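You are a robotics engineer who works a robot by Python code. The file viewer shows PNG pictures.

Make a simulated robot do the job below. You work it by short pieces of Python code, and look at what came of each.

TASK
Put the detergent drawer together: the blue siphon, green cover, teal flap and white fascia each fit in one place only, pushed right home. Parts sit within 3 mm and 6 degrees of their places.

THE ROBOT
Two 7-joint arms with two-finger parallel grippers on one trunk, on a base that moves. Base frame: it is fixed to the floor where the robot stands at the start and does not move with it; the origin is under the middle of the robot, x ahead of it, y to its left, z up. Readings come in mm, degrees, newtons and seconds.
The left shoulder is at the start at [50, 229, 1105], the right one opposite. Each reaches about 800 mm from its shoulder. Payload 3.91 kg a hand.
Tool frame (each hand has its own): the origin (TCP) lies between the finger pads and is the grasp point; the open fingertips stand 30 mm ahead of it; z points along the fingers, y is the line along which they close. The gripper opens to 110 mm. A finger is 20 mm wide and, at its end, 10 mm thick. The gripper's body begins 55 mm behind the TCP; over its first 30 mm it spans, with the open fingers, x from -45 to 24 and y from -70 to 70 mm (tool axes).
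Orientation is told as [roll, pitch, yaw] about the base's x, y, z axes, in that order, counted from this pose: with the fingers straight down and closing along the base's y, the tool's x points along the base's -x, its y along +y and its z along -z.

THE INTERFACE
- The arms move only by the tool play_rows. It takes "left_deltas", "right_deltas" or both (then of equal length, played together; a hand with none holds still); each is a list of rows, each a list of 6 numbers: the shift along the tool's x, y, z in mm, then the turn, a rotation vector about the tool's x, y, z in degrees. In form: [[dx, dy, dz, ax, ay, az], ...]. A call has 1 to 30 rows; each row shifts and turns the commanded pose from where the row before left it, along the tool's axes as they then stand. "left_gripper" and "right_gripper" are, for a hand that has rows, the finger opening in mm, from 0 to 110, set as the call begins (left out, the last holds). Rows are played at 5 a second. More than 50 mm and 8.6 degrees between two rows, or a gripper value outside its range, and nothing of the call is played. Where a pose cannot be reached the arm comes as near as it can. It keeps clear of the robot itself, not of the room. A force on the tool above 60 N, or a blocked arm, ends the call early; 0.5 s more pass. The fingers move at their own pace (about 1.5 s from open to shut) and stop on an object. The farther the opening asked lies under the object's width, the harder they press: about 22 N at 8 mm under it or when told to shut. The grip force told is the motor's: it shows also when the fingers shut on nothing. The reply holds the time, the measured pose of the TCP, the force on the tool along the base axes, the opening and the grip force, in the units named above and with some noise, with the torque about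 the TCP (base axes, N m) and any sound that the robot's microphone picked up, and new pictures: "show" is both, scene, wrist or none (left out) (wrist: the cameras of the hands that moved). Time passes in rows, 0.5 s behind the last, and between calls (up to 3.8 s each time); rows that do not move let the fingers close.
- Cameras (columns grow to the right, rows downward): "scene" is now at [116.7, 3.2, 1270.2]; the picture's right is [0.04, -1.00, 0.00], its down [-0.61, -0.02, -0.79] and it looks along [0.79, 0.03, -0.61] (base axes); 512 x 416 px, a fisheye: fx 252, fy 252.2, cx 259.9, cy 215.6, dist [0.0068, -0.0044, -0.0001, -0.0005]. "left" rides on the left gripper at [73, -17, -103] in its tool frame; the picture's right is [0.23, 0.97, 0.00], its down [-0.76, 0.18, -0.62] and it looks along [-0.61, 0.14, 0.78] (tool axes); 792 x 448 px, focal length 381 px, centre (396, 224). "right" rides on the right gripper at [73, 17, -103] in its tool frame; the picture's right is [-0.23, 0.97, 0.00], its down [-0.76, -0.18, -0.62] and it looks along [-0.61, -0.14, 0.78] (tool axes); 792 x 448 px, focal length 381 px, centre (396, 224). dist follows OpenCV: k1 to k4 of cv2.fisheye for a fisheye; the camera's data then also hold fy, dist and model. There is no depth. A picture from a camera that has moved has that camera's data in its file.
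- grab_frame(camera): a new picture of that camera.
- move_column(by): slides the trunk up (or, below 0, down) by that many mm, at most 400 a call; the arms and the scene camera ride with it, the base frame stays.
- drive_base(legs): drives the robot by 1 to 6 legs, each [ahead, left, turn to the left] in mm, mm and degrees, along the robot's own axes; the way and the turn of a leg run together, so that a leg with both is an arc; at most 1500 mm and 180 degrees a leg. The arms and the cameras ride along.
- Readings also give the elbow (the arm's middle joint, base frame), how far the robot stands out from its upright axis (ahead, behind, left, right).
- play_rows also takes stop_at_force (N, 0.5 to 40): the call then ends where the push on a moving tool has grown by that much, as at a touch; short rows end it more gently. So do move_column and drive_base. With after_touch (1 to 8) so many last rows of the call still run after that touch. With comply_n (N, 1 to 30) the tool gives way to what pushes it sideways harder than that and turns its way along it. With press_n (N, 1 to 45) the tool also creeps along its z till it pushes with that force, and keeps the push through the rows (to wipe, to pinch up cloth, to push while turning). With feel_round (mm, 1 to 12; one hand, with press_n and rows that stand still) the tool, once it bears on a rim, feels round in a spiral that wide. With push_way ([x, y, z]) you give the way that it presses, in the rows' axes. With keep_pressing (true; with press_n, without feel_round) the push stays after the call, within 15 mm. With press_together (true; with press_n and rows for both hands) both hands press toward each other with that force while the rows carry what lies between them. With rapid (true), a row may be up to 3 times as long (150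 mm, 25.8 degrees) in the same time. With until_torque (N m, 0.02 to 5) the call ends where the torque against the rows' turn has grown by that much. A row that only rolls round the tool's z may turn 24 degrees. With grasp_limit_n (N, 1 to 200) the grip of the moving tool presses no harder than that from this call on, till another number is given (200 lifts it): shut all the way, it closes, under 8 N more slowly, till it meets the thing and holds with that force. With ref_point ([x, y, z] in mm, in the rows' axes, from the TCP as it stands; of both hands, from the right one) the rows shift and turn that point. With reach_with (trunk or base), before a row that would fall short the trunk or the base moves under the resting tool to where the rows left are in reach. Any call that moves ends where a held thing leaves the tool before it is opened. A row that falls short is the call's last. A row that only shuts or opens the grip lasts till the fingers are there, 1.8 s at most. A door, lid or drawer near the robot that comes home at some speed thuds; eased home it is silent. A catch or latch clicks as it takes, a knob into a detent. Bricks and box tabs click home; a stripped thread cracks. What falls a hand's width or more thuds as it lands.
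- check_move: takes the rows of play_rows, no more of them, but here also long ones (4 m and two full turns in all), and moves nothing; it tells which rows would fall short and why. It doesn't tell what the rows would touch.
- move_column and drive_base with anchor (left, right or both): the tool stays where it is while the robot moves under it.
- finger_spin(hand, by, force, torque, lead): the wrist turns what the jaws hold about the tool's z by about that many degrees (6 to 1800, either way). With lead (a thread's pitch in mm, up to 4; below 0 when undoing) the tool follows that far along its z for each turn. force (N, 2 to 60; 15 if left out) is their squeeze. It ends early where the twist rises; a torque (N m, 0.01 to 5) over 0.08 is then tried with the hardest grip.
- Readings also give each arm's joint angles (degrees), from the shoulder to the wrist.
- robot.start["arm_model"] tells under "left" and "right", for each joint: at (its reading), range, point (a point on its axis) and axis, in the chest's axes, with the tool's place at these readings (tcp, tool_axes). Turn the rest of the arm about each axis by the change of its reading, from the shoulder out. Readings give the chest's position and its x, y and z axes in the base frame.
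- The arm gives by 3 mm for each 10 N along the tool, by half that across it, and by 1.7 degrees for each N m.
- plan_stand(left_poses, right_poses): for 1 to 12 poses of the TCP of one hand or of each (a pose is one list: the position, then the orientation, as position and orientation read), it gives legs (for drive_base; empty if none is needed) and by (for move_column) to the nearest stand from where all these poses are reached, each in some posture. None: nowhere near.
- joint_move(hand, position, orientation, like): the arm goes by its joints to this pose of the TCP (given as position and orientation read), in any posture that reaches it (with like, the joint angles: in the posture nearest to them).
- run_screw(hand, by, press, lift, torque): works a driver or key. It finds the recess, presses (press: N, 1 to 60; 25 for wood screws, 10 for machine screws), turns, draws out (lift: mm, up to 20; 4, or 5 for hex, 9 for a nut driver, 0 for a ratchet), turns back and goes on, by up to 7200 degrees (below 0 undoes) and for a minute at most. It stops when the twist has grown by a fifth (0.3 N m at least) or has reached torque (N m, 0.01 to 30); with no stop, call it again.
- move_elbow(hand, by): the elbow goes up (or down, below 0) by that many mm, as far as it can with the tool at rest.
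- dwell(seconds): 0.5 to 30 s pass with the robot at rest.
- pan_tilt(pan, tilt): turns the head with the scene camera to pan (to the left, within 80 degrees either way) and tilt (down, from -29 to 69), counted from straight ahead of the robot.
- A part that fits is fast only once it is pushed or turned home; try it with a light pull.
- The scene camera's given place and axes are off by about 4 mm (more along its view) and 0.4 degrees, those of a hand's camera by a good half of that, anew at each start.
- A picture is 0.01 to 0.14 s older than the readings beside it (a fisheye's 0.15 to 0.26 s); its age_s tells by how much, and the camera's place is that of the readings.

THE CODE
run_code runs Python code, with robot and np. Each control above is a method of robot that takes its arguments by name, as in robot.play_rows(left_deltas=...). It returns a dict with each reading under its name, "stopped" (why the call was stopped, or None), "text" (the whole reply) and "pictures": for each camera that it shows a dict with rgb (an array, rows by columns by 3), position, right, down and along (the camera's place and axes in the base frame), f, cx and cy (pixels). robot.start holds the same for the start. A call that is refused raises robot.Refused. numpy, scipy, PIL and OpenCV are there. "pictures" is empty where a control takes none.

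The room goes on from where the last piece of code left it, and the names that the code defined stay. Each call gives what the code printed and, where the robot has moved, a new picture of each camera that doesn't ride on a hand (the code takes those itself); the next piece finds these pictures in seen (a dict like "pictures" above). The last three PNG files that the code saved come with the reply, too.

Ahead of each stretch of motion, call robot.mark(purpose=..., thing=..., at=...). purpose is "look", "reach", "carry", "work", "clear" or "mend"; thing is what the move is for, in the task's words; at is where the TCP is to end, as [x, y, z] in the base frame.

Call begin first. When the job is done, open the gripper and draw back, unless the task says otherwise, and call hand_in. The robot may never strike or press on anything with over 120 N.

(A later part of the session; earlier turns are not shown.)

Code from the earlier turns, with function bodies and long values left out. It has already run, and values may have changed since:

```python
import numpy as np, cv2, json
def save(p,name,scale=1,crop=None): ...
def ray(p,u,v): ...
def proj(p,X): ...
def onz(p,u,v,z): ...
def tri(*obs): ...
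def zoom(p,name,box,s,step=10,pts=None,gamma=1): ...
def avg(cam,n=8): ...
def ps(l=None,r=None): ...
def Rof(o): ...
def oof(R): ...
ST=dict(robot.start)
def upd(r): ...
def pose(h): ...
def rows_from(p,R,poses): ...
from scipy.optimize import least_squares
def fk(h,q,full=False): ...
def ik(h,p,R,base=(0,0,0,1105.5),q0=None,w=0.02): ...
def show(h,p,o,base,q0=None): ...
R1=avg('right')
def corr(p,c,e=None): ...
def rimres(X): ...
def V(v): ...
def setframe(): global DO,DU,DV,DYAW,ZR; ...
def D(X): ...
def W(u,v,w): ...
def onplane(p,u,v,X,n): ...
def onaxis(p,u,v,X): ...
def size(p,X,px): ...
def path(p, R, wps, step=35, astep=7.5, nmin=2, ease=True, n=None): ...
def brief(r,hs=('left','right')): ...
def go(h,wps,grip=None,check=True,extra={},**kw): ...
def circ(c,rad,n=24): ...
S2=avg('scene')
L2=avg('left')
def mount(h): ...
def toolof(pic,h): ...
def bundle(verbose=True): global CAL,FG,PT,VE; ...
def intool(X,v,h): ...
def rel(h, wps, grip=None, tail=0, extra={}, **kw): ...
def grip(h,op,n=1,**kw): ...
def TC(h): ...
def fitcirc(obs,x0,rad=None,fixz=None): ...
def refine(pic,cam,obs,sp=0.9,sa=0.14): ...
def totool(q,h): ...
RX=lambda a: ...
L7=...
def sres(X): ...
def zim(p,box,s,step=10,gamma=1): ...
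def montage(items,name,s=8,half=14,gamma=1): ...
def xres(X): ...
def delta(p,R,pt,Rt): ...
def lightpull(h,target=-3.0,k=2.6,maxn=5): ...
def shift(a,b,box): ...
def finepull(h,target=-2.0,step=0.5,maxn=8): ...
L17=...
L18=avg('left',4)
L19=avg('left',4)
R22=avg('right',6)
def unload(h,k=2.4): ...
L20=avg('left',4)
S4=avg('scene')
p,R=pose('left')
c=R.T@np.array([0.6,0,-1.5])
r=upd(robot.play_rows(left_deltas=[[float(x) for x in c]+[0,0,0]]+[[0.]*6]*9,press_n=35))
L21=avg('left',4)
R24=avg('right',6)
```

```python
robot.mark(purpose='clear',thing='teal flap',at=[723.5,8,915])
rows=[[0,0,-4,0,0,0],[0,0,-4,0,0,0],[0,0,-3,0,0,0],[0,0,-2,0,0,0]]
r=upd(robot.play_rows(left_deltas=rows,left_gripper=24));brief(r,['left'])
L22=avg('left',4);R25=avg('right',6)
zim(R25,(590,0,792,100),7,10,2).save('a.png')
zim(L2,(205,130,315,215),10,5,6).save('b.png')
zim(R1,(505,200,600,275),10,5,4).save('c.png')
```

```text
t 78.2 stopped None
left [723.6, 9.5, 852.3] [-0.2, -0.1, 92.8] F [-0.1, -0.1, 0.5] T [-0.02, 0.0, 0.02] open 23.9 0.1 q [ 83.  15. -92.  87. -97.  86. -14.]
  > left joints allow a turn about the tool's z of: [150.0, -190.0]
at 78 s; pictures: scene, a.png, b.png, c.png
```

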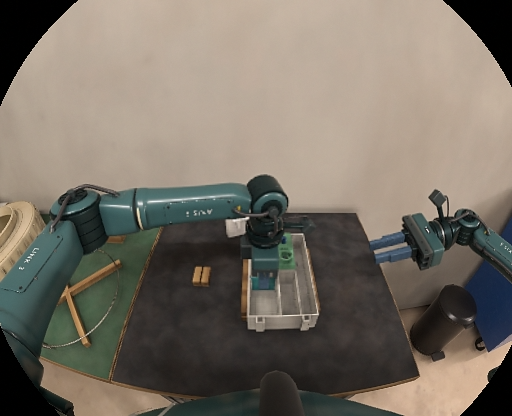

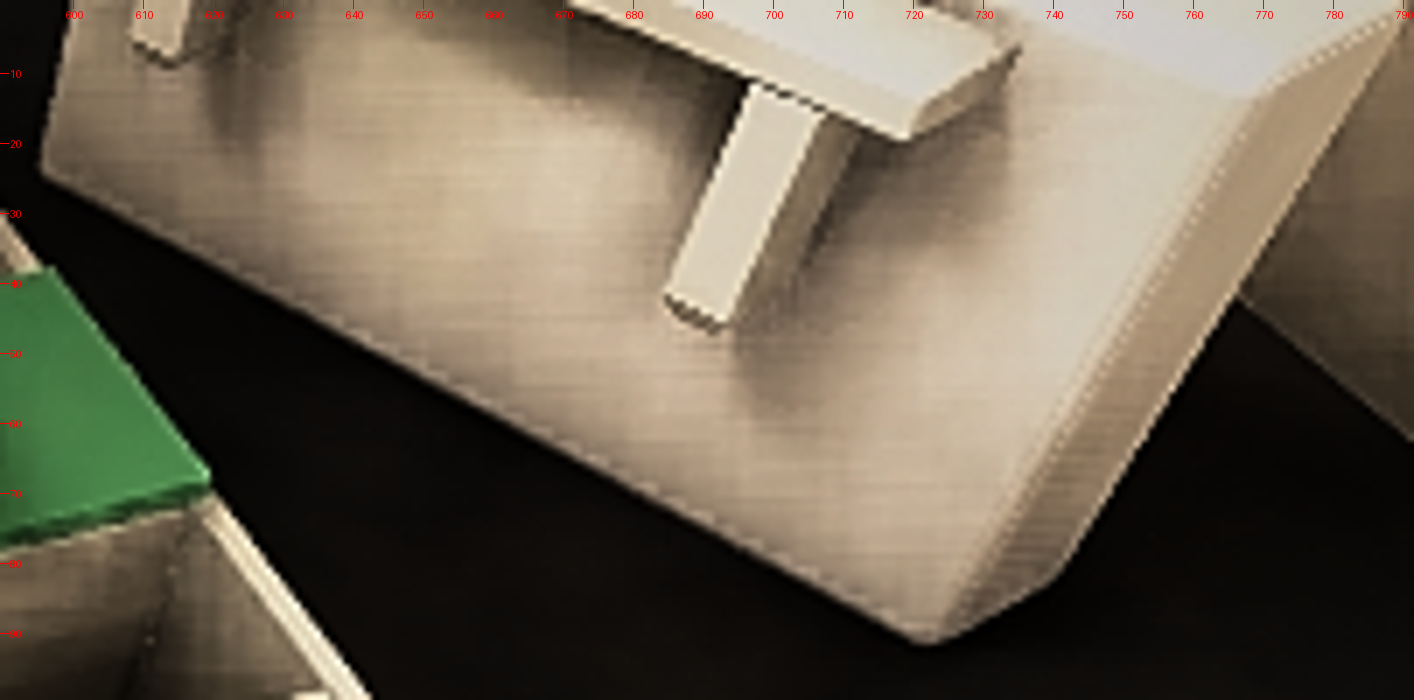

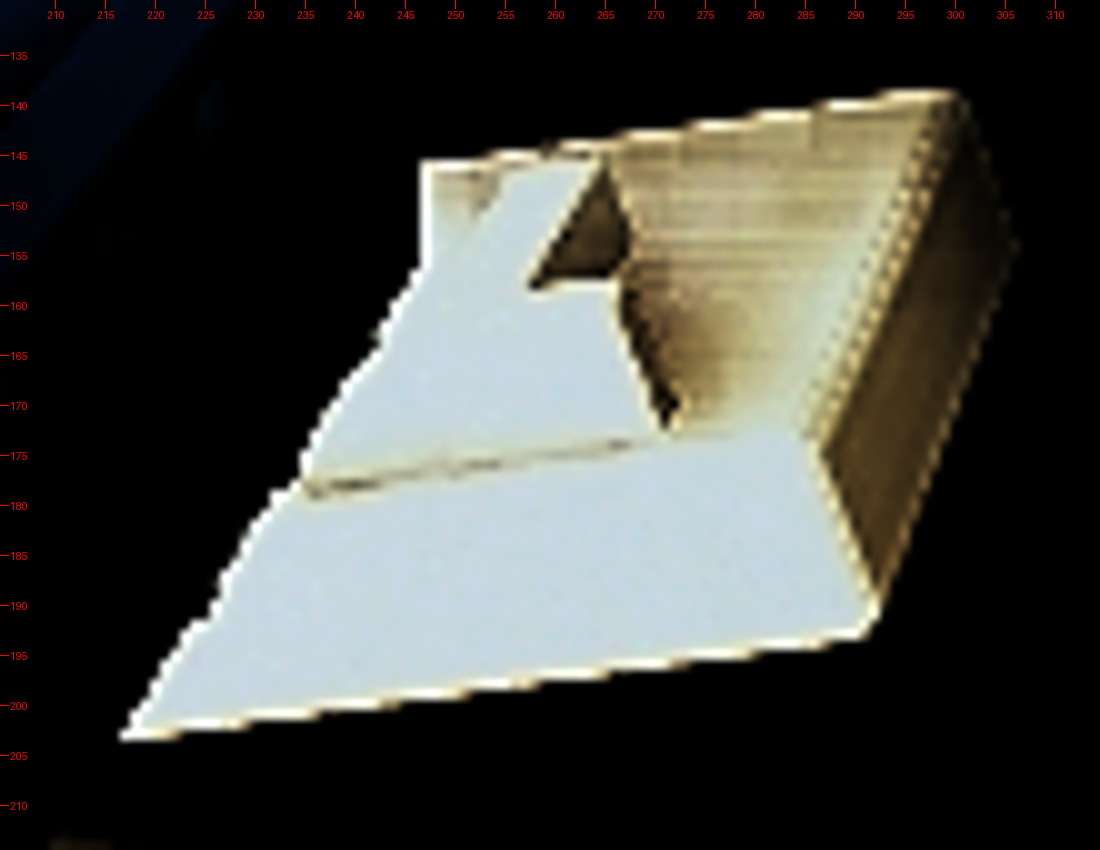

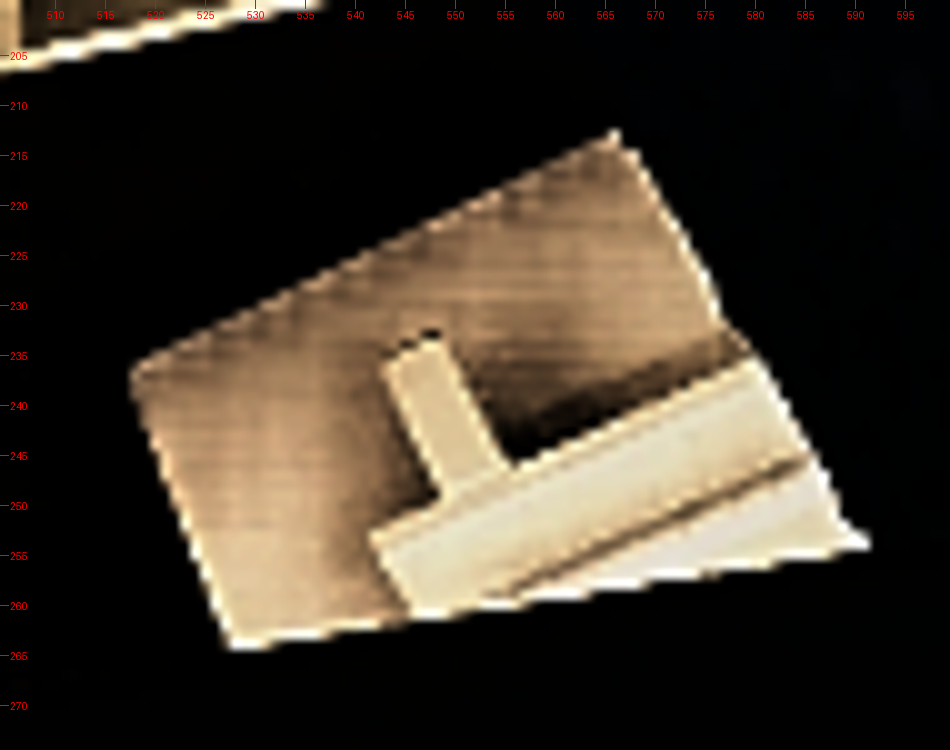

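```python
FN=['L','H','T','lL','lP','lB','lT','pA','pW','pN','pK','pZ']
def fpt(g,k):
    s=1 if k[1]=='L' else -1;t=k[0]+k[2:]
    return np.array({'Pbi':(s*g['L'],0,-g['H']),'Pbo':(s*g['L'],-g['T'],-g['H']),'Pti':(s*g['L'],0,0),'Pto':(s*g['L'],-g['T'],0),
     'Efb':(s*g['lL'],g['lP'],-g['lB']),'Eft':(s*g['lL'],g['lP'],-g['lT']),'Ebt':(s*g['lL'],0,-g['lT']),
     'Gto':(s*(g['pA']+g['pW']/2),g['pN'],-g['pZ']),'Gti':(s*(g['pA']-g['pW']/2),g['pN'],-g['pZ']),'Gtk':(s*(g['pA']+g['pW']/2),g['pK'],-g['pZ']),
     'Gro':(s*(g['pA']+g['pW']/2),g['pN'],-g['lB']),'Gri':(s*(g['pA']-g['pW']/2),g['pN'],-g['lB'])}[t],float)
def fR(yaw): # columns: a, n, z ; yaw = direction of a
    c,s=np.cos(np.radians(yaw)),np.sin(np.radians(yaw));return np.array([[c,-s,0],[s,c,0],[0,0,1]])
FO=[(V('R11'),dict(GRti=(685,41.3),GRto=(694.7,44.5),GRri=(697.5,10.3),GRro=(707.7,13.7),ERfb=(718.7,18.7),ERbt=(735.3,5.3),GLto=(608.7,5),GLti=(615.8,7),PRbi=(722.5,92),PLbi=(595,24),PRti=(768.5,13),PRbo=(741,82))),
(V('L17'),dict(GLti=(52.3,108.3),GLto=(62,122),GLri=(17.7,126.3),GLro=(29,141.7),ELfb=(41,158),ELft=(35.3,162),ELbt=(13,164.7),PLbi=(100,134),PLti=(25,189))),
(V('L2'),dict(PLbi=(300.5,138),PLbo=(306.5,154.5),PLti=(286,173.5),PLto=(292.5,193),GLto=(264.8,144),GLtk=(267.7,153),ELfb=(266.5,157.3),ELbt=(271,173))),
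(V('R1'),dict(PRbi=(517.3,236.5),GRto=(542.7,236),GRti=(549,233),GRro=(548.7,249),GRri=(555.5,246.3),ERfb=(541.3,252.7))),
(V('S2'),dict(PLto=(224.3,213.5),PRto=(276,202.8),PRti=(278.7,205.5),PLbi=(229,237.7),PRbi=(277.3,226)))]
def fitf(FO,x0):
    def f(x,rep=False):
        g=dict(zip(FN,x[4:]));r=[]
        for cam,o in FO:
            e=proj(cam,[x[:3]+fR(x[3])@fpt(g,k) for k in o])-np.array(list(o.values()));r+=list(e.ravel())
            if rep: print([(k,ee.round(1).tolist()) for k,ee in zip(o,e) if np.abs(ee).max()>1])
        return np.array(r)
    s=least_squares(f,np.array(x0,float),loss='soft_l1');f(s.x,True);return s.x
xf=fitf(FO,[950,45,850,112,80,85,16,55,18,18,14,45,8,18,10,50]);G=dict(zip(FN,xf[4:]));print(xf[:4].round(1),{k:round(v,1) for k,v in G.items()})
```

```text
[('GRto', [-0.7, 1.0]), ('GRro', [0.2, 1.7]), ('ERfb', [1.6, 1.3]), ('ERbt', [3.1, 1.2]), ('GLto', [-1.4, -0.6]), ('GLti', [-1.6, 0.7]), ('PRbi', [-6.7, -3.5]), ('PLbi', [-1.4, 0.1]), ('PRti', [-7.4, -4.0]), ('PRbo', [-6.7, -4.0])]
[('GLti', [-1.0, -0.5]), ('GLri', [-1.1, 0.3]), ('ELbt', [-2.9, -0.5]), ('PLbi', [0.5, 2.0]), ('PLti', [-0.0, 2.0])]
[('PLbi', [1.3, -0.6]), ('PLbo', [1.5, 0.6]), ('PLto', [1.8, -0.8]), ('GLto', [-1.9, 0.0])]
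[('PRbi', [4.0, -2.5]), ('GRto', [-1.3, 0.1]), ('GRti', [-1.2, 0.0]), ('GRro', [-1.1, 0.3]), ('GRri', [-1.2, -0.1])]
[('PRto', [-2.7, 0.3]), ('PRti', [-2.5, 1.6]), ('PLbi', [-1.1, 0.2]), ('PRbi', [-2.2, 0.3])]
[951.7  48.  835.2 113. ] {'L': np.float64(76.2), 'H': np.float64(73.8), 'T': np.float64(21.6), 'lL': np.float64(60.2), 'lP': np.float64(15.9), 'lB': np.float64(7.8), 'lT': np.float64(3.9), 'pA': np.float64(45.3), 'pW': np.float64(9.2), 'pN': np.float64(16.5), 'pK': np.float64(6.3), 'pZ': np.float64(34.7)}
at 78 s; pictures: none, as the robot has not moved
```

```python
FN=['LL','H','T','lL','lP','lB','lT','pA','pW','pN','pK','pZ','LR','lR']
def fpt(g,k):
    s=1 if k[1]=='L' else -1;t=k[0]+k[2:];L=g['LL'] if s>0 else g['LR'];l=g['lL'] if s>0 else g['lR']
    return np.array({'Pbi':(s*L,0,-g['H']),'Pbo':(s*L,-g['T'],-g['H']),'Pti':(s*L,0,0),'Pto':(s*L,-g['T'],0),
     'Efb':(s*l,g['lP'],-g['lB']),'Eft':(s*l,g['lP'],-g['lT']),'Ebt':(s*l,0,-g['lT']),
     'Gto':(s*(g['pA']+g['pW']/2),g['pN'],-g['pZ']),'Gti':(s*(g['pA']-g['pW']/2),g['pN'],-g['pZ']),'Gtk':(s*(g['pA']+g['pW']/2),g['pK'],-g['pZ']),
     'Gro':(s*(g['pA']+g['pW']/2),g['pN'],-g['lB']),'Gri':(s*(g['pA']-g['pW']/2),g['pN'],-g['lB'])}[t],float)
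xf=fitf(FO,list(xf)+[85,60]);G=dict(zip(FN,xf[4:]));print(xf[:4].round(1),{k:round(float(v),1) for k,v in G.items()})
```

```text
[('GRto', [-1.0, 0.7]), ('GRro', [-0.1, 1.4]), ('GLto', [-1.2, -0.3]), ('GLti', [-1.5, 0.9]), ('PRti', [1.0, -0.4])]
[]
[('PLti', [-0.9, -1.0]), ('PLto', [0.4, -1.4])]
[]
[('PRti', [-0.5, 1.2])]
[951.1  48.7 834.8 113.3] {'LL': 74.0, 'H': 73.4, 'T': 21.5, 'lL': 59.9, 'lP': 14.6, 'lB': 8.2, 'lT': 3.9, 'pA': 45.0, 'pW': 9.1, 'pN': 15.1, 'pK': 5.6, 'pZ': 35.2, 'LR': 83.7, 'lR': 58.9}
at 78 s; pictures: none, as the robot has not moved
```

```python
zim(R25,(0,60,260,400),3.6,20,0.7).save('a.png')
zim(L17,(560,60,792,448),3.2,20,0.7).save('b.png')
zim(L7,(560,0,792,448),2.8,20,0.7).save('c.png')
```

```text
at 78 s; pictures: a.png, b.png, c.png
```

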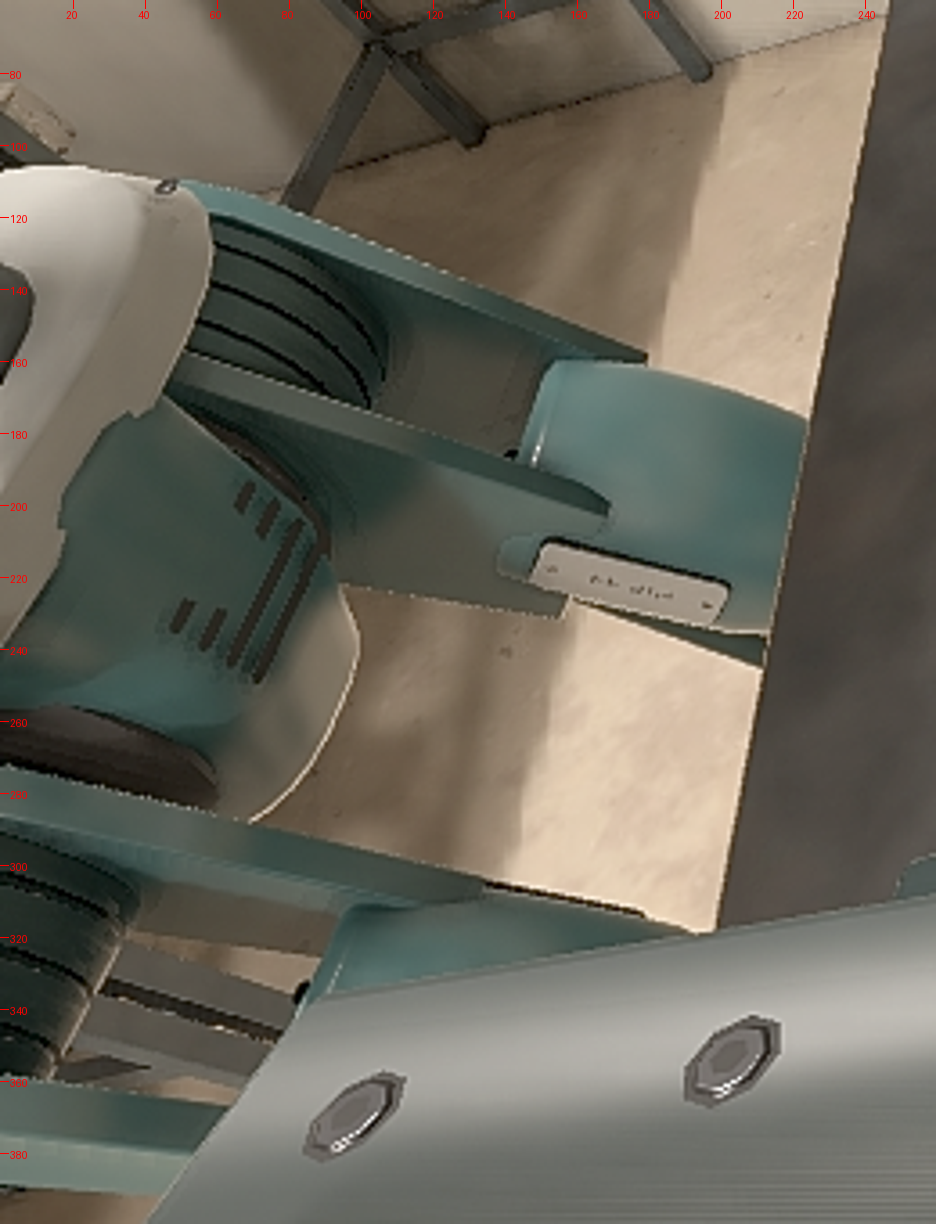

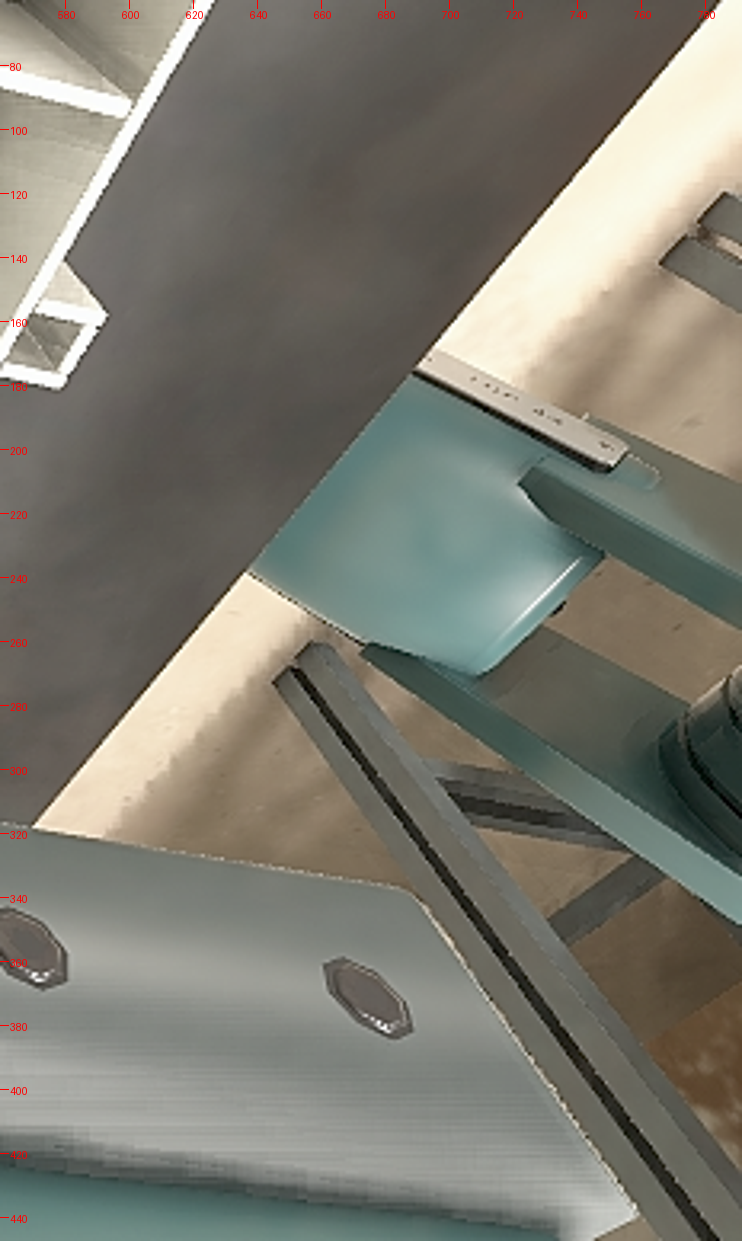

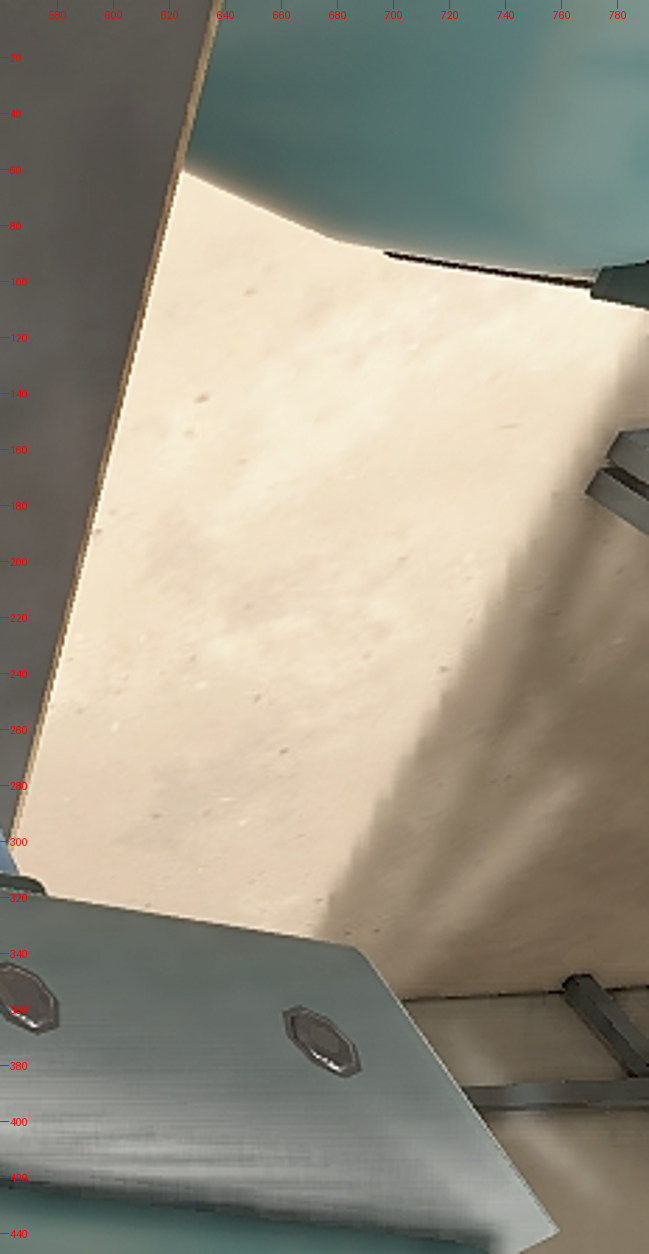

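```python
r25=corr(R25,CAL['right']);l17=V('L17')
for n,a,b in [('screw1',(153,217.5),(749,199)),('screw2',(196,227.5),(694.5,172)),('inner tip',(168.5,203),(722,210)),('outer tip',(179,158),(672,263))]: print(n,tri((r25,*a),(l17,*b)))
yi=tri((r25,168.5,203),(l17,722,210))[0][1];yo=tri((r25,179,158),(l17,672,263))[0][1]
Y=np.array([0,1.,0])
print('inner plate top',[onplane(r25,*uv,[0,yi,0],Y).round().tolist() for uv in[(47,165),(100,180),(160,197)]])
print('outer plate top',[onplane(r25,*uv,[0,yo+8,0],Y).round().tolist() for uv in[(50,109),(75,115),(120,133),(179,158)]])
print('cover top',[onplane(r25,*uv,[0,(yi+yo)/2+20,0],Y).round().tolist() for uv in[(155,160),(185,163),(223,175)]])
print('pelvis',[onplane(r25,*uv,[0,0,0],Y).round().tolist() for uv in[(15,200),(85,285),(99,240),(40,175)]],[onplane(r25,*uv,[0,50,0],Y).round().tolist() for uv in[(58,130),(45,168),(91,210),(99,240)]])
print('table edge',[onz(r25,*uv,761).round().tolist() for uv in[(246,62),(223,176),(198,318)]],[onz(l17,*uv,761).round().tolist() for uv in[(783,61),(636,239),(571,317)]])
print('legs',[onz(l17,*uv,0).round().tolist() for uv in[(767,141),(785,121),(646,272),(660,261)]])
zim(S2,(100,330,440,416),4,20,0.7).save('a.png')
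```

```text
screw1 (array([257.7,  73.5, 638.1]), [1.8, 1.8])
screw2 (array([298.6,  76.6, 588.8]), [1.5, 1.5])
inner tip (array([282.3,  94.1, 642.5]), [2.3, 2.3])
outer tip (array([286.7, 181.8, 652.8]), [0.6, 0.6])
inner plate top [[189.0, 94.0, 761.0], [229.0, 94.0, 716.0], [282.0, 94.0, 657.0]]
outer plate top [[171.0, 190.0, 786.0], [195.0, 190.0, 767.0], [230.0, 190.0, 720.0], [280.0, 190.0, 646.0]]
cover top [[269.0, 158.0, 678.0], [310.0, 158.0, 659.0], [351.0, 158.0, 615.0]]
pelvis [[229.0, 0.0, 793.0], [116.0, 0.0, 589.0], [245.0, 0.0, 693.0], [294.0, 0.0, 819.0]] [[309.0, 50.0, 834.0], [241.0, 50.0, 790.0], [221.0, 50.0, 703.0], [167.0, 50.0, 635.0]]
table edge [[468.0, 227.0, 761.0], [477.0, 0.0, 761.0], [487.0, -170.0, 761.0]] [[481.0, -64.0, 761.0], [472.0, 94.0, 761.0], [467.0, 210.0, 761.0]]
legs [[-434.0, 124.0, 0.0], [-430.0, 61.0, 0.0], [-460.0, 683.0, 0.0], [-471.0, 619.0, 0.0]]
at 78 s; pictures: a.png
```

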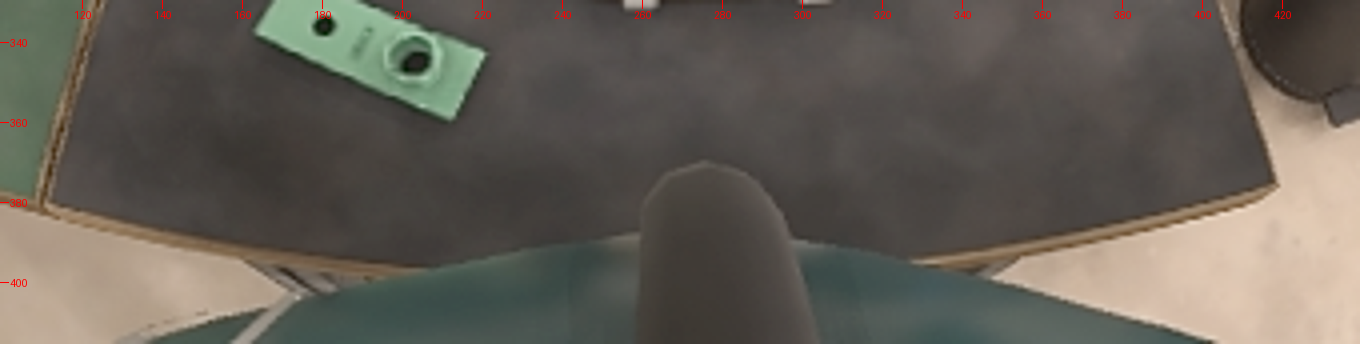

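```python
s0=V('S0');l2=V('L2');r7=V('R7');r1=V('R1')
print('wall foot',[onz(s0,*uv,0).round().tolist() for uv in[(230,321),(300,321),(410,275)]])
print('back edge',[onz(l2,*uv,761).round().tolist() for uv in[(0,184),(96,197),(211,214),(466,250)]],[onz(r7,*uv,761).round().tolist() for uv in[(742,12),(678,240)]])
Rf=fR(xf[3]);GP=xf[:3]+Rf@np.array([-5,(G['lP']-G['T'])/2,30-7.8]);print(GP)
base=(362,1,0,1105);q=np.array(ST['left_joint angles'])
PL=W(-20.3,73.4,8.2+22.2)
seq=[([823,9,905],92.7),(GP+[0,0,40],113.3),(GP,113.3),(GP+[-5,0,40],113.3),([900,60,975],95),([780,60,975],20),([660,10,960],-55),(PL+[0,0,45],DYAW-90),(PL,DYAW-90)]
for pt,yw in seq:
    q,e,a=ik('left',pt,Rof([0,0,yw]),base,q);print(np.round(pt),round(yw),q.round(),e.round(1),a.round(1))
p,R=pose('left')
print(robot.check_move(left_deltas=rows_from(p,R,[(np.array(pt)-[100,0,0],Rof([0,0,yw])) for pt,yw in seq]))['text'])
```

```text
wall foot [[788.0, 190.0, 0.0], [801.0, -200.0, 0.0], [1110.0, -1026.0, 0.0]]
back edge [[1064.0, -222.0, 761.0], [1058.0, -117.0, 761.0], [1053.0, 17.0, 761.0], [1037.0, 347.0, 761.0]] [[1053.0, -51.0, 761.0], [1063.0, -244.0, 761.0]]
[956.25883413  45.46008504 856.99808307]
[823   9 905] 93 [ 88.  15. -89.  88. -92.  91. -14.] 0.0 0.0
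[956.  45. 897.] 113 [ 88.   4. -89.  47. -93.  89. -24.] 0.0 0.0
[956.  45. 857.] 113 [ 84.   4. -90.  46. -94.  85. -25.] 0.0 0.0
[951.  45. 897.] 113 [ 88.   6. -89.  50. -93.  89. -23.] 0.0 0.0
[900  60 975] 95 [ 94.  16. -85.  71. -88.  97. -29.] 0.0 0.0
[780  60 975] 20 [ 92.  26. -82. 103. -86.  98. -82.] 0.0 0.0
[660  10 960] -55 [  90.   17.  -81.  121.  -85.   98. -131.] 0.0 0.0
[607. -28. 911.] -87 [  86.    7.  -88.  124.  -93.   94. -151.] 0.0 0.0
[607. -28. 866.] -87 [  82.    8.  -94.  123. -100.   90. -152.] 0.0 0.0
every row is in reach
at 78 s; pictures: scene
```

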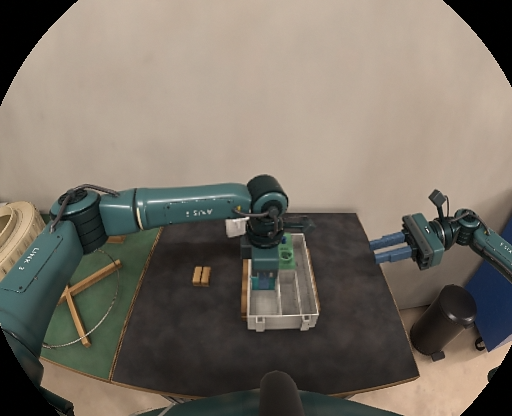

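```python
p,R=pose('left')
robot.mark(purpose='clear',thing='teal flap',at=[735,14,908])
go('left',[(p+[0,0,36],R),([735,14,908],[0,0,97])],step=20)
R26=avg('right',6);L23=avg('left',4)
robot.mark(purpose='reach',thing='white fascia',at=GP.round(1).tolist())
r=upd(robot.drive_base(legs=[[90,0,0]]));brief(r);print(r['robot x, y, heading'],r['chest position'])
go('left',[([920,40,905],[0,0,110]),(GP+[0,0,35],[0,0,113.3])],grip=58,step=25)
L24=avg('left');R27=avg('right');save(L24,'a.png',1.6);save(R27,'b.png',1.6);zim(R26,(380,0,660,130),5,10,1.3).save('c.png')
```

```text
t 79.7 stopped None
left [736.2, 15.0, 906.3] [0.4, -0.1, 96.7] F [0.1, -0.2, 0.5] T [0.02, -0.01, -0.01] open 23.9 0.1 q [ 88.  15. -88.  86. -92.  91. -13.]
  > left joints allow a turn about the tool's z of: [160.0, -180.0]
t 81.0 stopped None
left [824.7, 15.3, 907.2] [0.1, -0.1, 96.8] F [-0.9, 0.8, 1.1] T [0.02, 0.03, 0.01] open 23.9 0.0 q [ 88.  15. -89.  86. -92.  91. -13.]
right [791.1, -227.3, 944.0] [0.1, 72.2, -89.8] F [-0.1, 0.0, 0.2] T [0.03, -0.01, 0.0] open 24.8 0.1 q [ 52.  68. -60.  95. -31.  66. -87.]
[350.0, -0.3, -0.1] [351.7, 0.8, 1107.0]
t 83.1 stopped None
left [956.9, 45.1, 890.7] [0.3, 0.1, 113.3] F [0.3, -0.4, 0.0] T [0.02, -0.01, 0.03] open 58.2 0.1 q [ 87.   2. -89.  41. -93.  89. -27.]
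  > left joints allow a turn about the tool's z of: [140.0, -200.0]
at 83 s; pictures: scene, a.png, b.png, c.png
```

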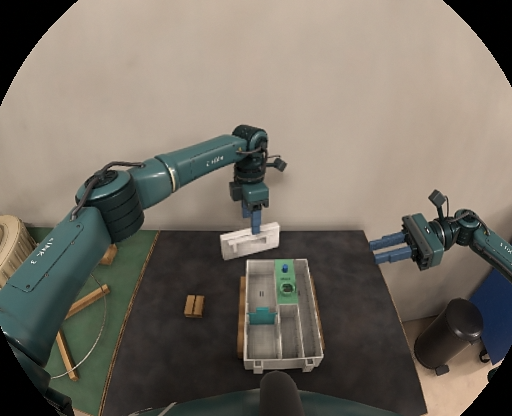

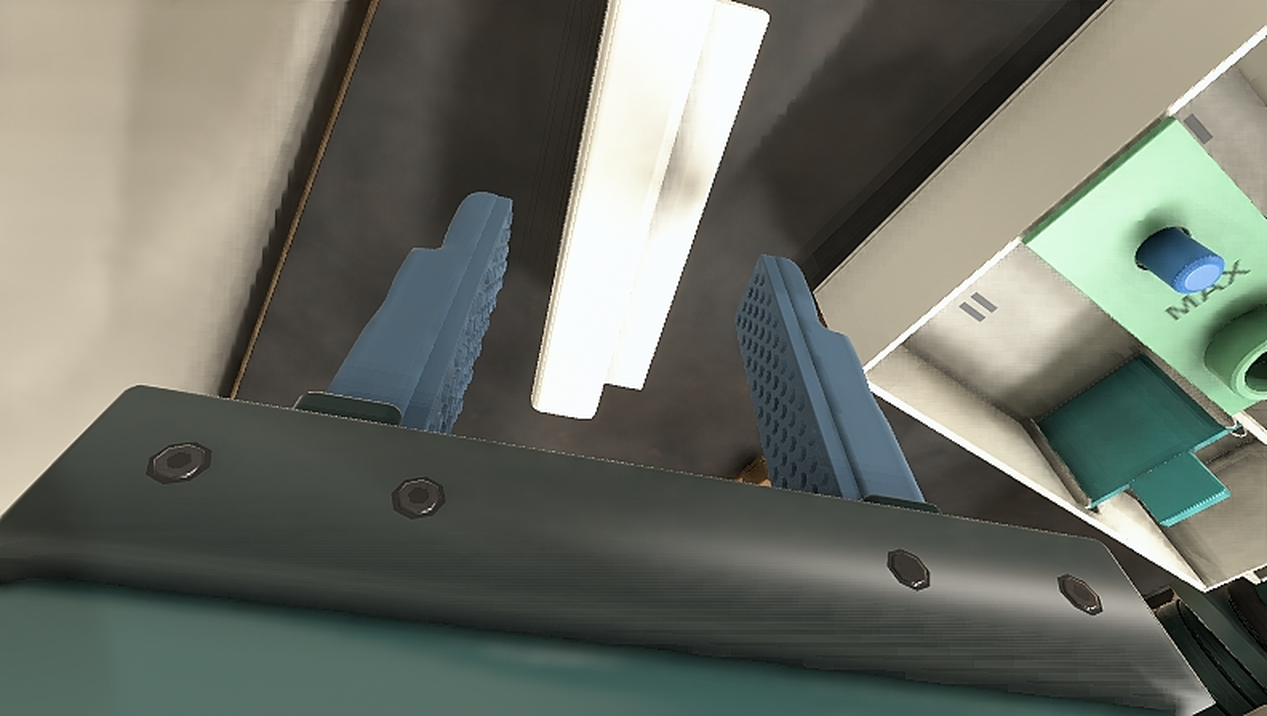

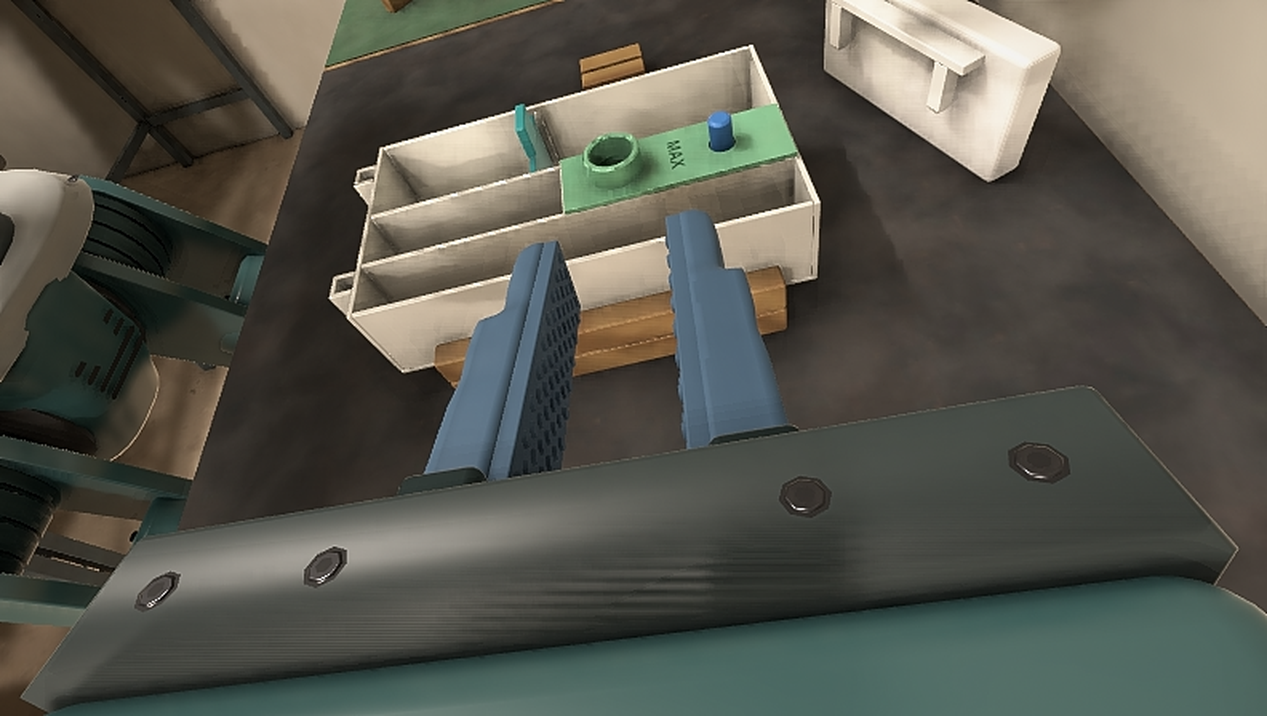

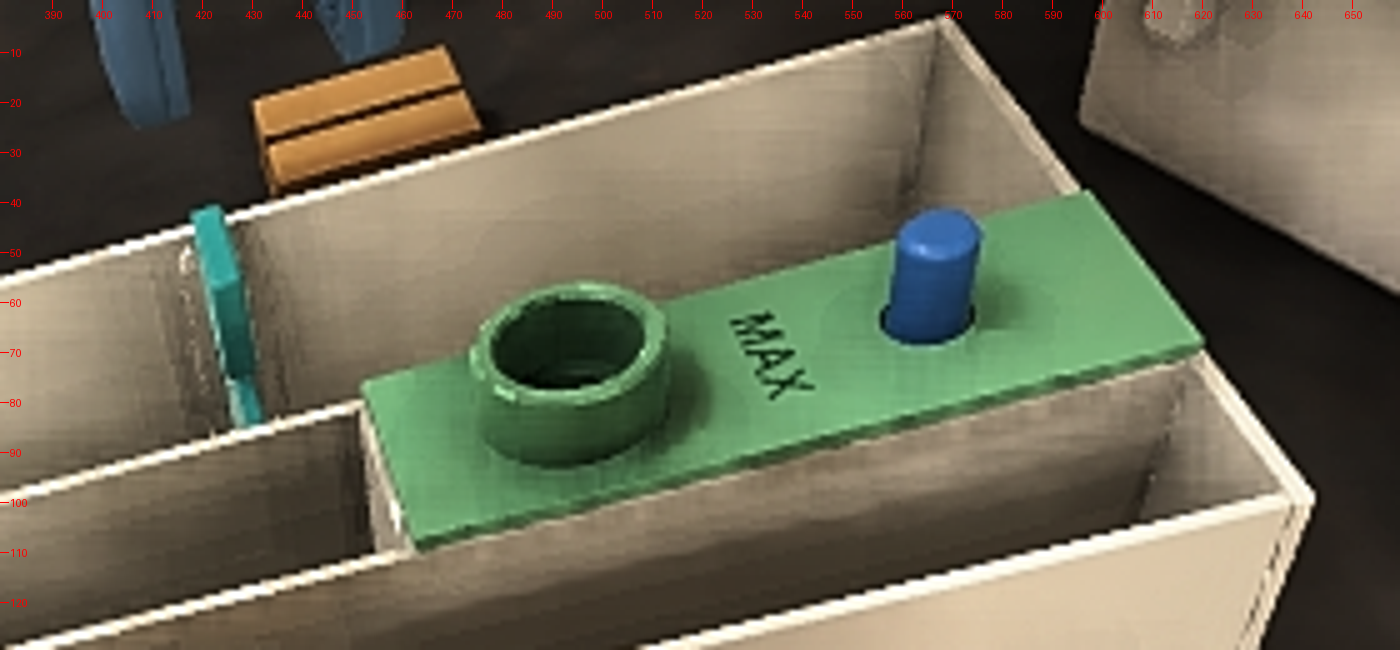

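```python
zim(L24,(630,205,792,340),8,10,0.7).save('a.png')
zim(R27,(455,0,675,140),6,10,2).save('b.png')
montage([(L24,(480,9),3),(L24,(401,242),3),(L24,(378,239),3),(L24,(372,260),3),(L24,(333,256),3),(L24,(449,4),3),(L24,(542,233),2),(L24,(755,366),2),(R27,(238,93),2),(R27,(230,137),2),(R27,(223,167),2),(R27,(218,198),2)],'c.png',12,14)
```

```text
at 83 s; pictures: a.png, b.png, c.png
```

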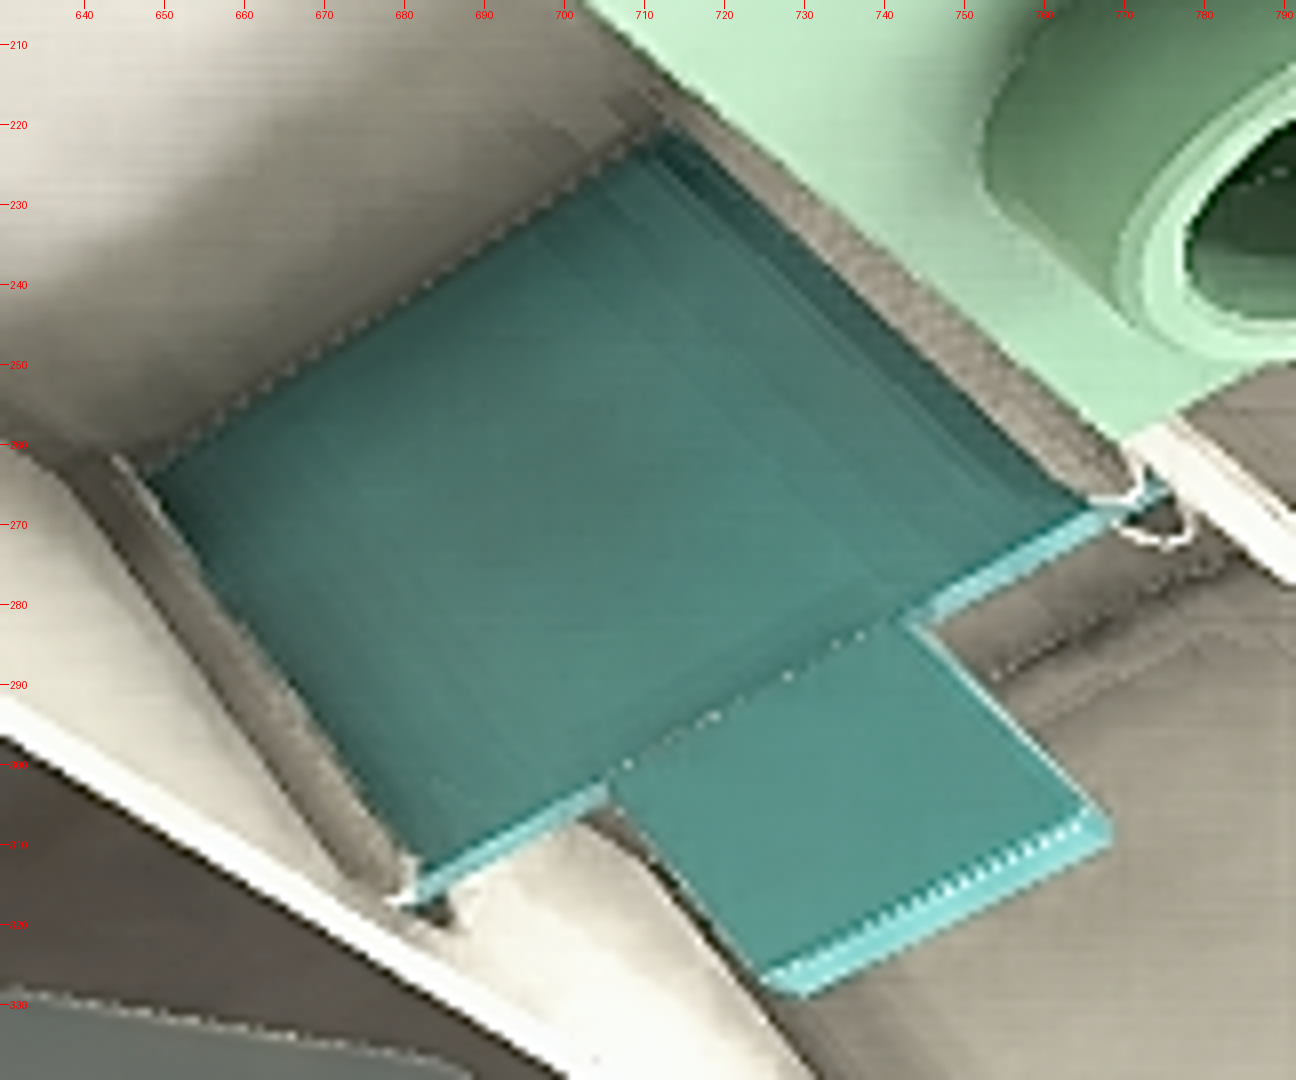

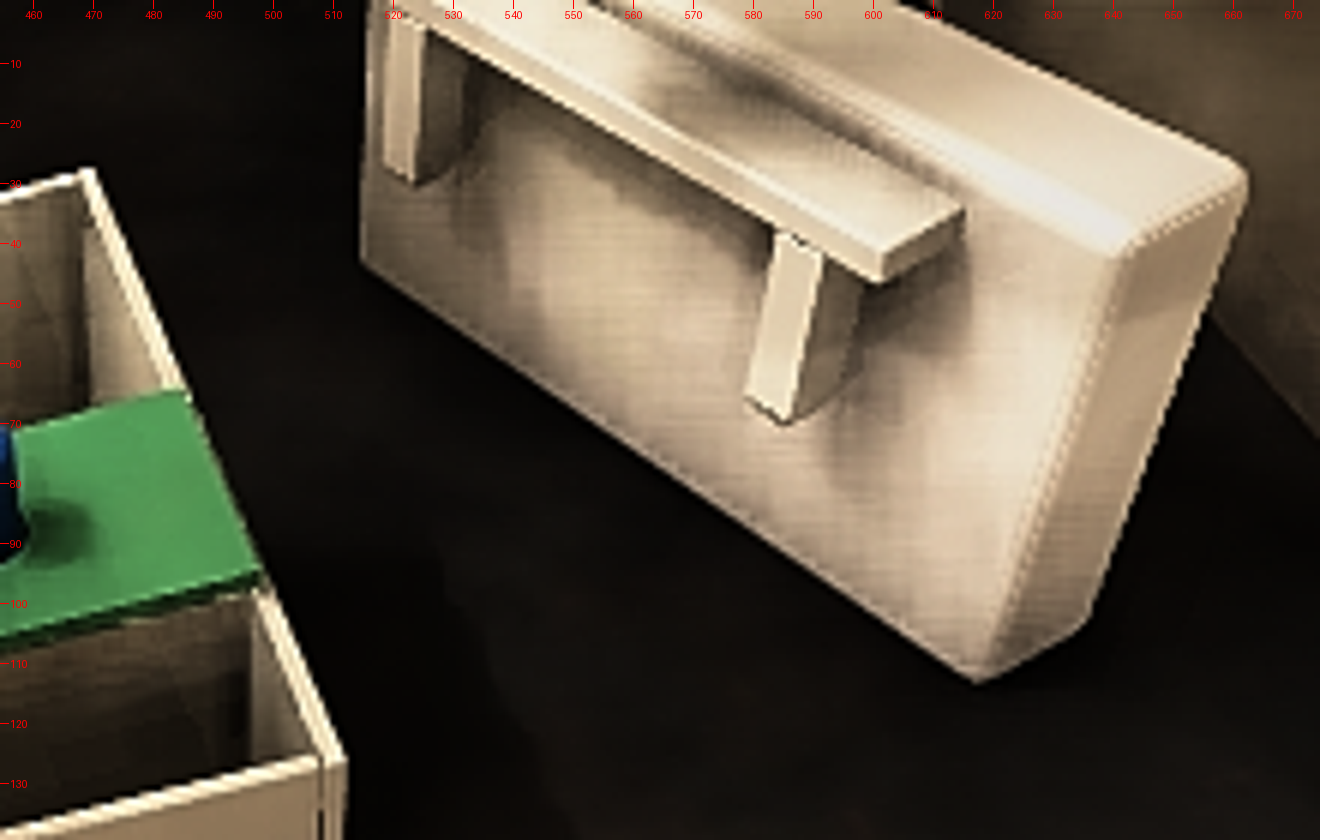

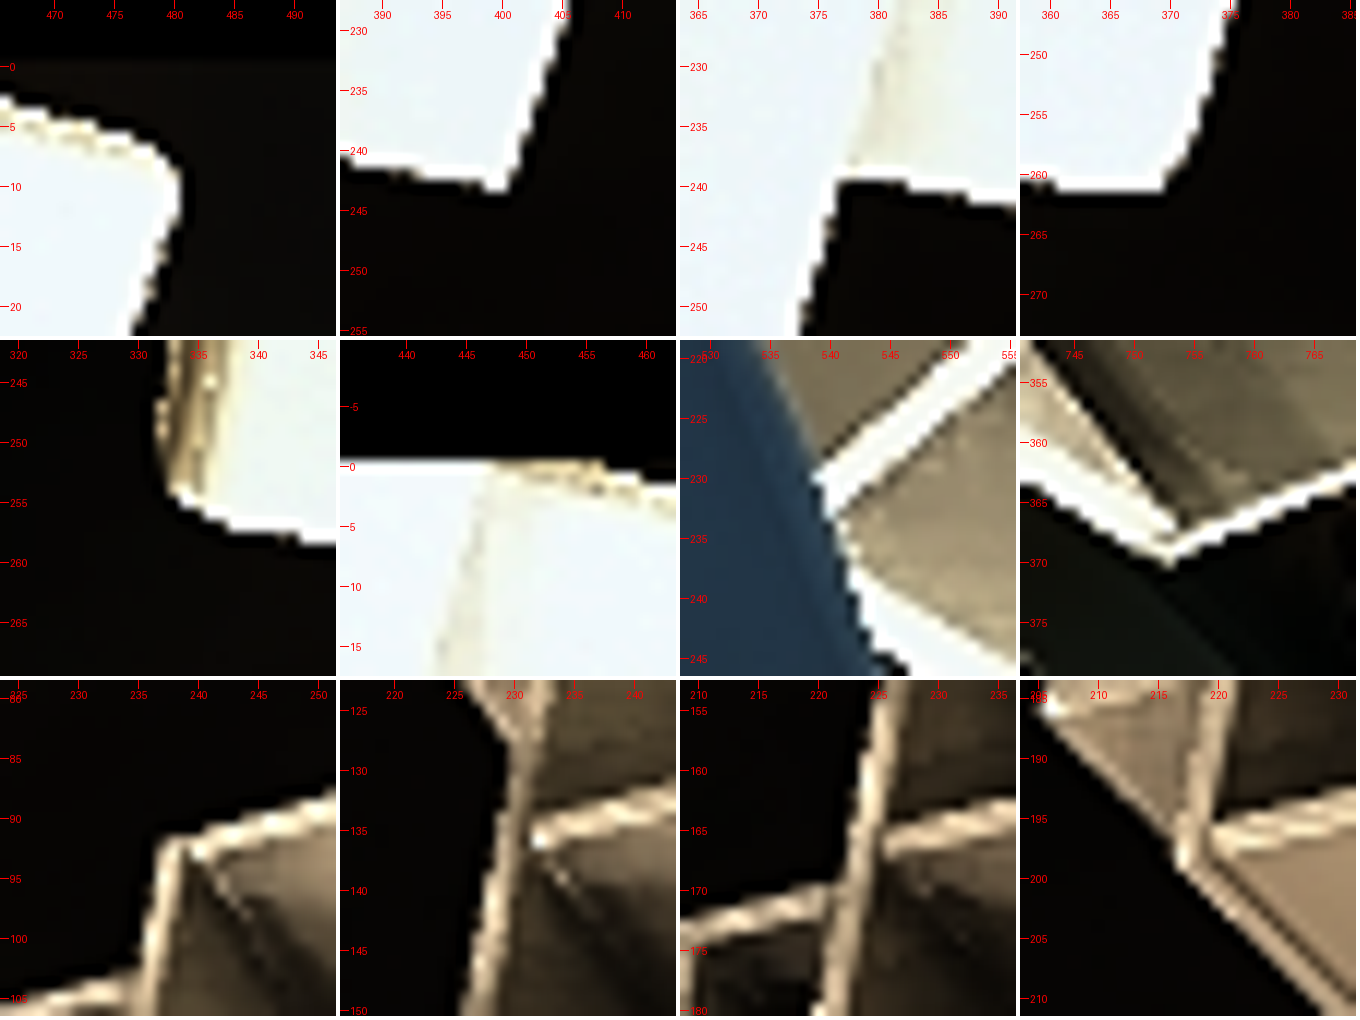

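```python
R27o=[('FL',(237.7,92.7)),('F2',(229.5,136.3)),('F1',(223.6,166.8)),('FR',(217.7,197.5)),('BL',(469,28.7)),('BR',(510.3,126))]
r27=refine(R27,'right',R27o)
l24=refine(L24,'left',[('FL',(752.7,368)),(W(237,72.8,0),(636.5,149.5)),(W(203.3,53.5,18.6),(749,172))][::2])
FO2=FO+[(r27,dict(GRti=(578.7,65.3),GRto=(586,69.3),GRri=(583.7,37.7),GRro=(592,42),ERfb=(601,46.7),ERft=(601.5,42),ERbt=(615,33.3),GLto=(518.3,27),GLti=(523.5,30),PLbi=(514.5,43.5),PRbi=(617.3,114),PRbo=(636,104),PRti=(641,41.5),PRto=(663.5,27.5))),
(l24,dict(ELft=(400.4,243.4),ERft=(481,10),PLti=(371.5,261.5),PLto=(333,256)))]
xf=fitf(FO2,xf);G=dict(zip(FN,xf[4:]));print(xf[:4].round(1),{k:round(float(v),1) for k,v in G.items()})
p,R=totool(l24,'left');print(p,oof(R));Rf=fR(xf[3])
for k in['ELft','ERft','ELfb','ERfb','PLto','PRto','PLti']: print(k,(R.T@(xf[:3]+Rf@fpt(G,k)-p)).round(1))
m=TC('left')
zl=(R.T@(xf[:3]+Rf@fpt(G,'ELft')-p))[2];zr=(R.T@(xf[:3]+Rf@fpt(G,'ERft')-p))[2]
print(onz(m,400.4,243.4,zl),onz(m,481,10,zr),onz(m,333,256,zl-G['lT']),onz(m,380.5,0,zr-G['lT']+2))
```

```text
refine [-0.15 -0.44  1.21 -0.03  0.02  0.06] 0.26
refine [-0.34 -0.44  0.08  0.07 -0.15  0.06] 0.19
[('GRto', [-1.4, 0.8]), ('GLto', [-1.3, -0.5]), ('GLti', [-1.6, 0.7]), ('PLbi', [-1.5, 0.1])]
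[('GLri', [-1.4, 1.1])]
[('PLbi', [-0.8, -1.4]), ('PLti', [-1.9, -1.4]), ('PLto', [-0.6, -1.6]), ('GLto', [-1.2, 0.2]), ('ELfb', [-0.5, -1.4])]
[]
[('PRti', [-0.1, 1.2])]
[('ERbt', [1.1, 0.7]), ('PLbi', [-1.2, 0.1]), ('PRto', [0.1, 2.1])]
[('ERft', [-3.2, -0.2]), ('PLti', [-1.9, 0.2]), ('PLto', [-1.0, -0.7])]
[949.8  47.9 836.2 113. ] {'LL': 74.0, 'H': 73.5, 'T': 21.5, 'lL': 59.8, 'lP': 14.6, 'lB': 8.8, 'lT': 4.1, 'pA': 45.0, 'pW': 9.1, 'pN': 14.2, 'pK': 4.4, 'pZ': 36.1, 'LR': 83.8, 'lR': 59.4}
[955.93013131  45.09369123 891.13653163] [6.14070670e-02 3.47265125e-02 1.13160041e+02]
ELft [-64.8  18.9  59. ]
ERft [54.3 19.2 59.1]
ELfb [-64.9  18.9  63.7]
ERfb [54.3 19.2 63.8]
PLto [-79.  -17.2  54.9]
PRto [ 78.9 -16.9  55. ]
PLti [-79.1   4.3  54.9]
[-64.98371949  18.97786794  59.02547218] [54.55152408 20.36255269 59.09799082] [-79.4776348  -16.58522407  54.94656767] [ 49.3354845  -16.74885926  57.01908631]
at 83 s; pictures: none, as the robot has not moved
```

```python
robot.mark(purpose='reach',thing='white fascia',at=[955,44.7,857])
rel('left',[([0,1.2,18],[0,0,0.15]),([0,1.2,34],[0,0,0.15])],grip=46,step=12)
L25=avg('left');R28=avg('right')
r28=refine(R28,'right',R27o)
p,R=toolof(L25,'left');print(p,oof(R))
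zoom(R28,'a.png',(505,0,675,80),8,10,gamma=1.5)
zim(L25,(300,0,520,300),4,10,3).save('b.png')
```

```text
t 84.4 stopped None
left [956.9, 45.5, 858.2] [0.3, 0.0, 113.3] F [0.7, 0.4, -0.2] T [0.01, -0.01, -0.01] open 45.9 0.1 q [ 84.   2. -90.  40. -94.  86. -28.]
  > left joints allow a turn about the tool's z of: [140.0, -200.0]
refine [-0.14 -0.51  1.22 -0.03  0.03  0.06] 0.25
[954.74991231  43.31753679 857.94162148] [  0.25943896  -0.12819441 113.34033249]
at 84 s; pictures: scene, a.png, b.png
```

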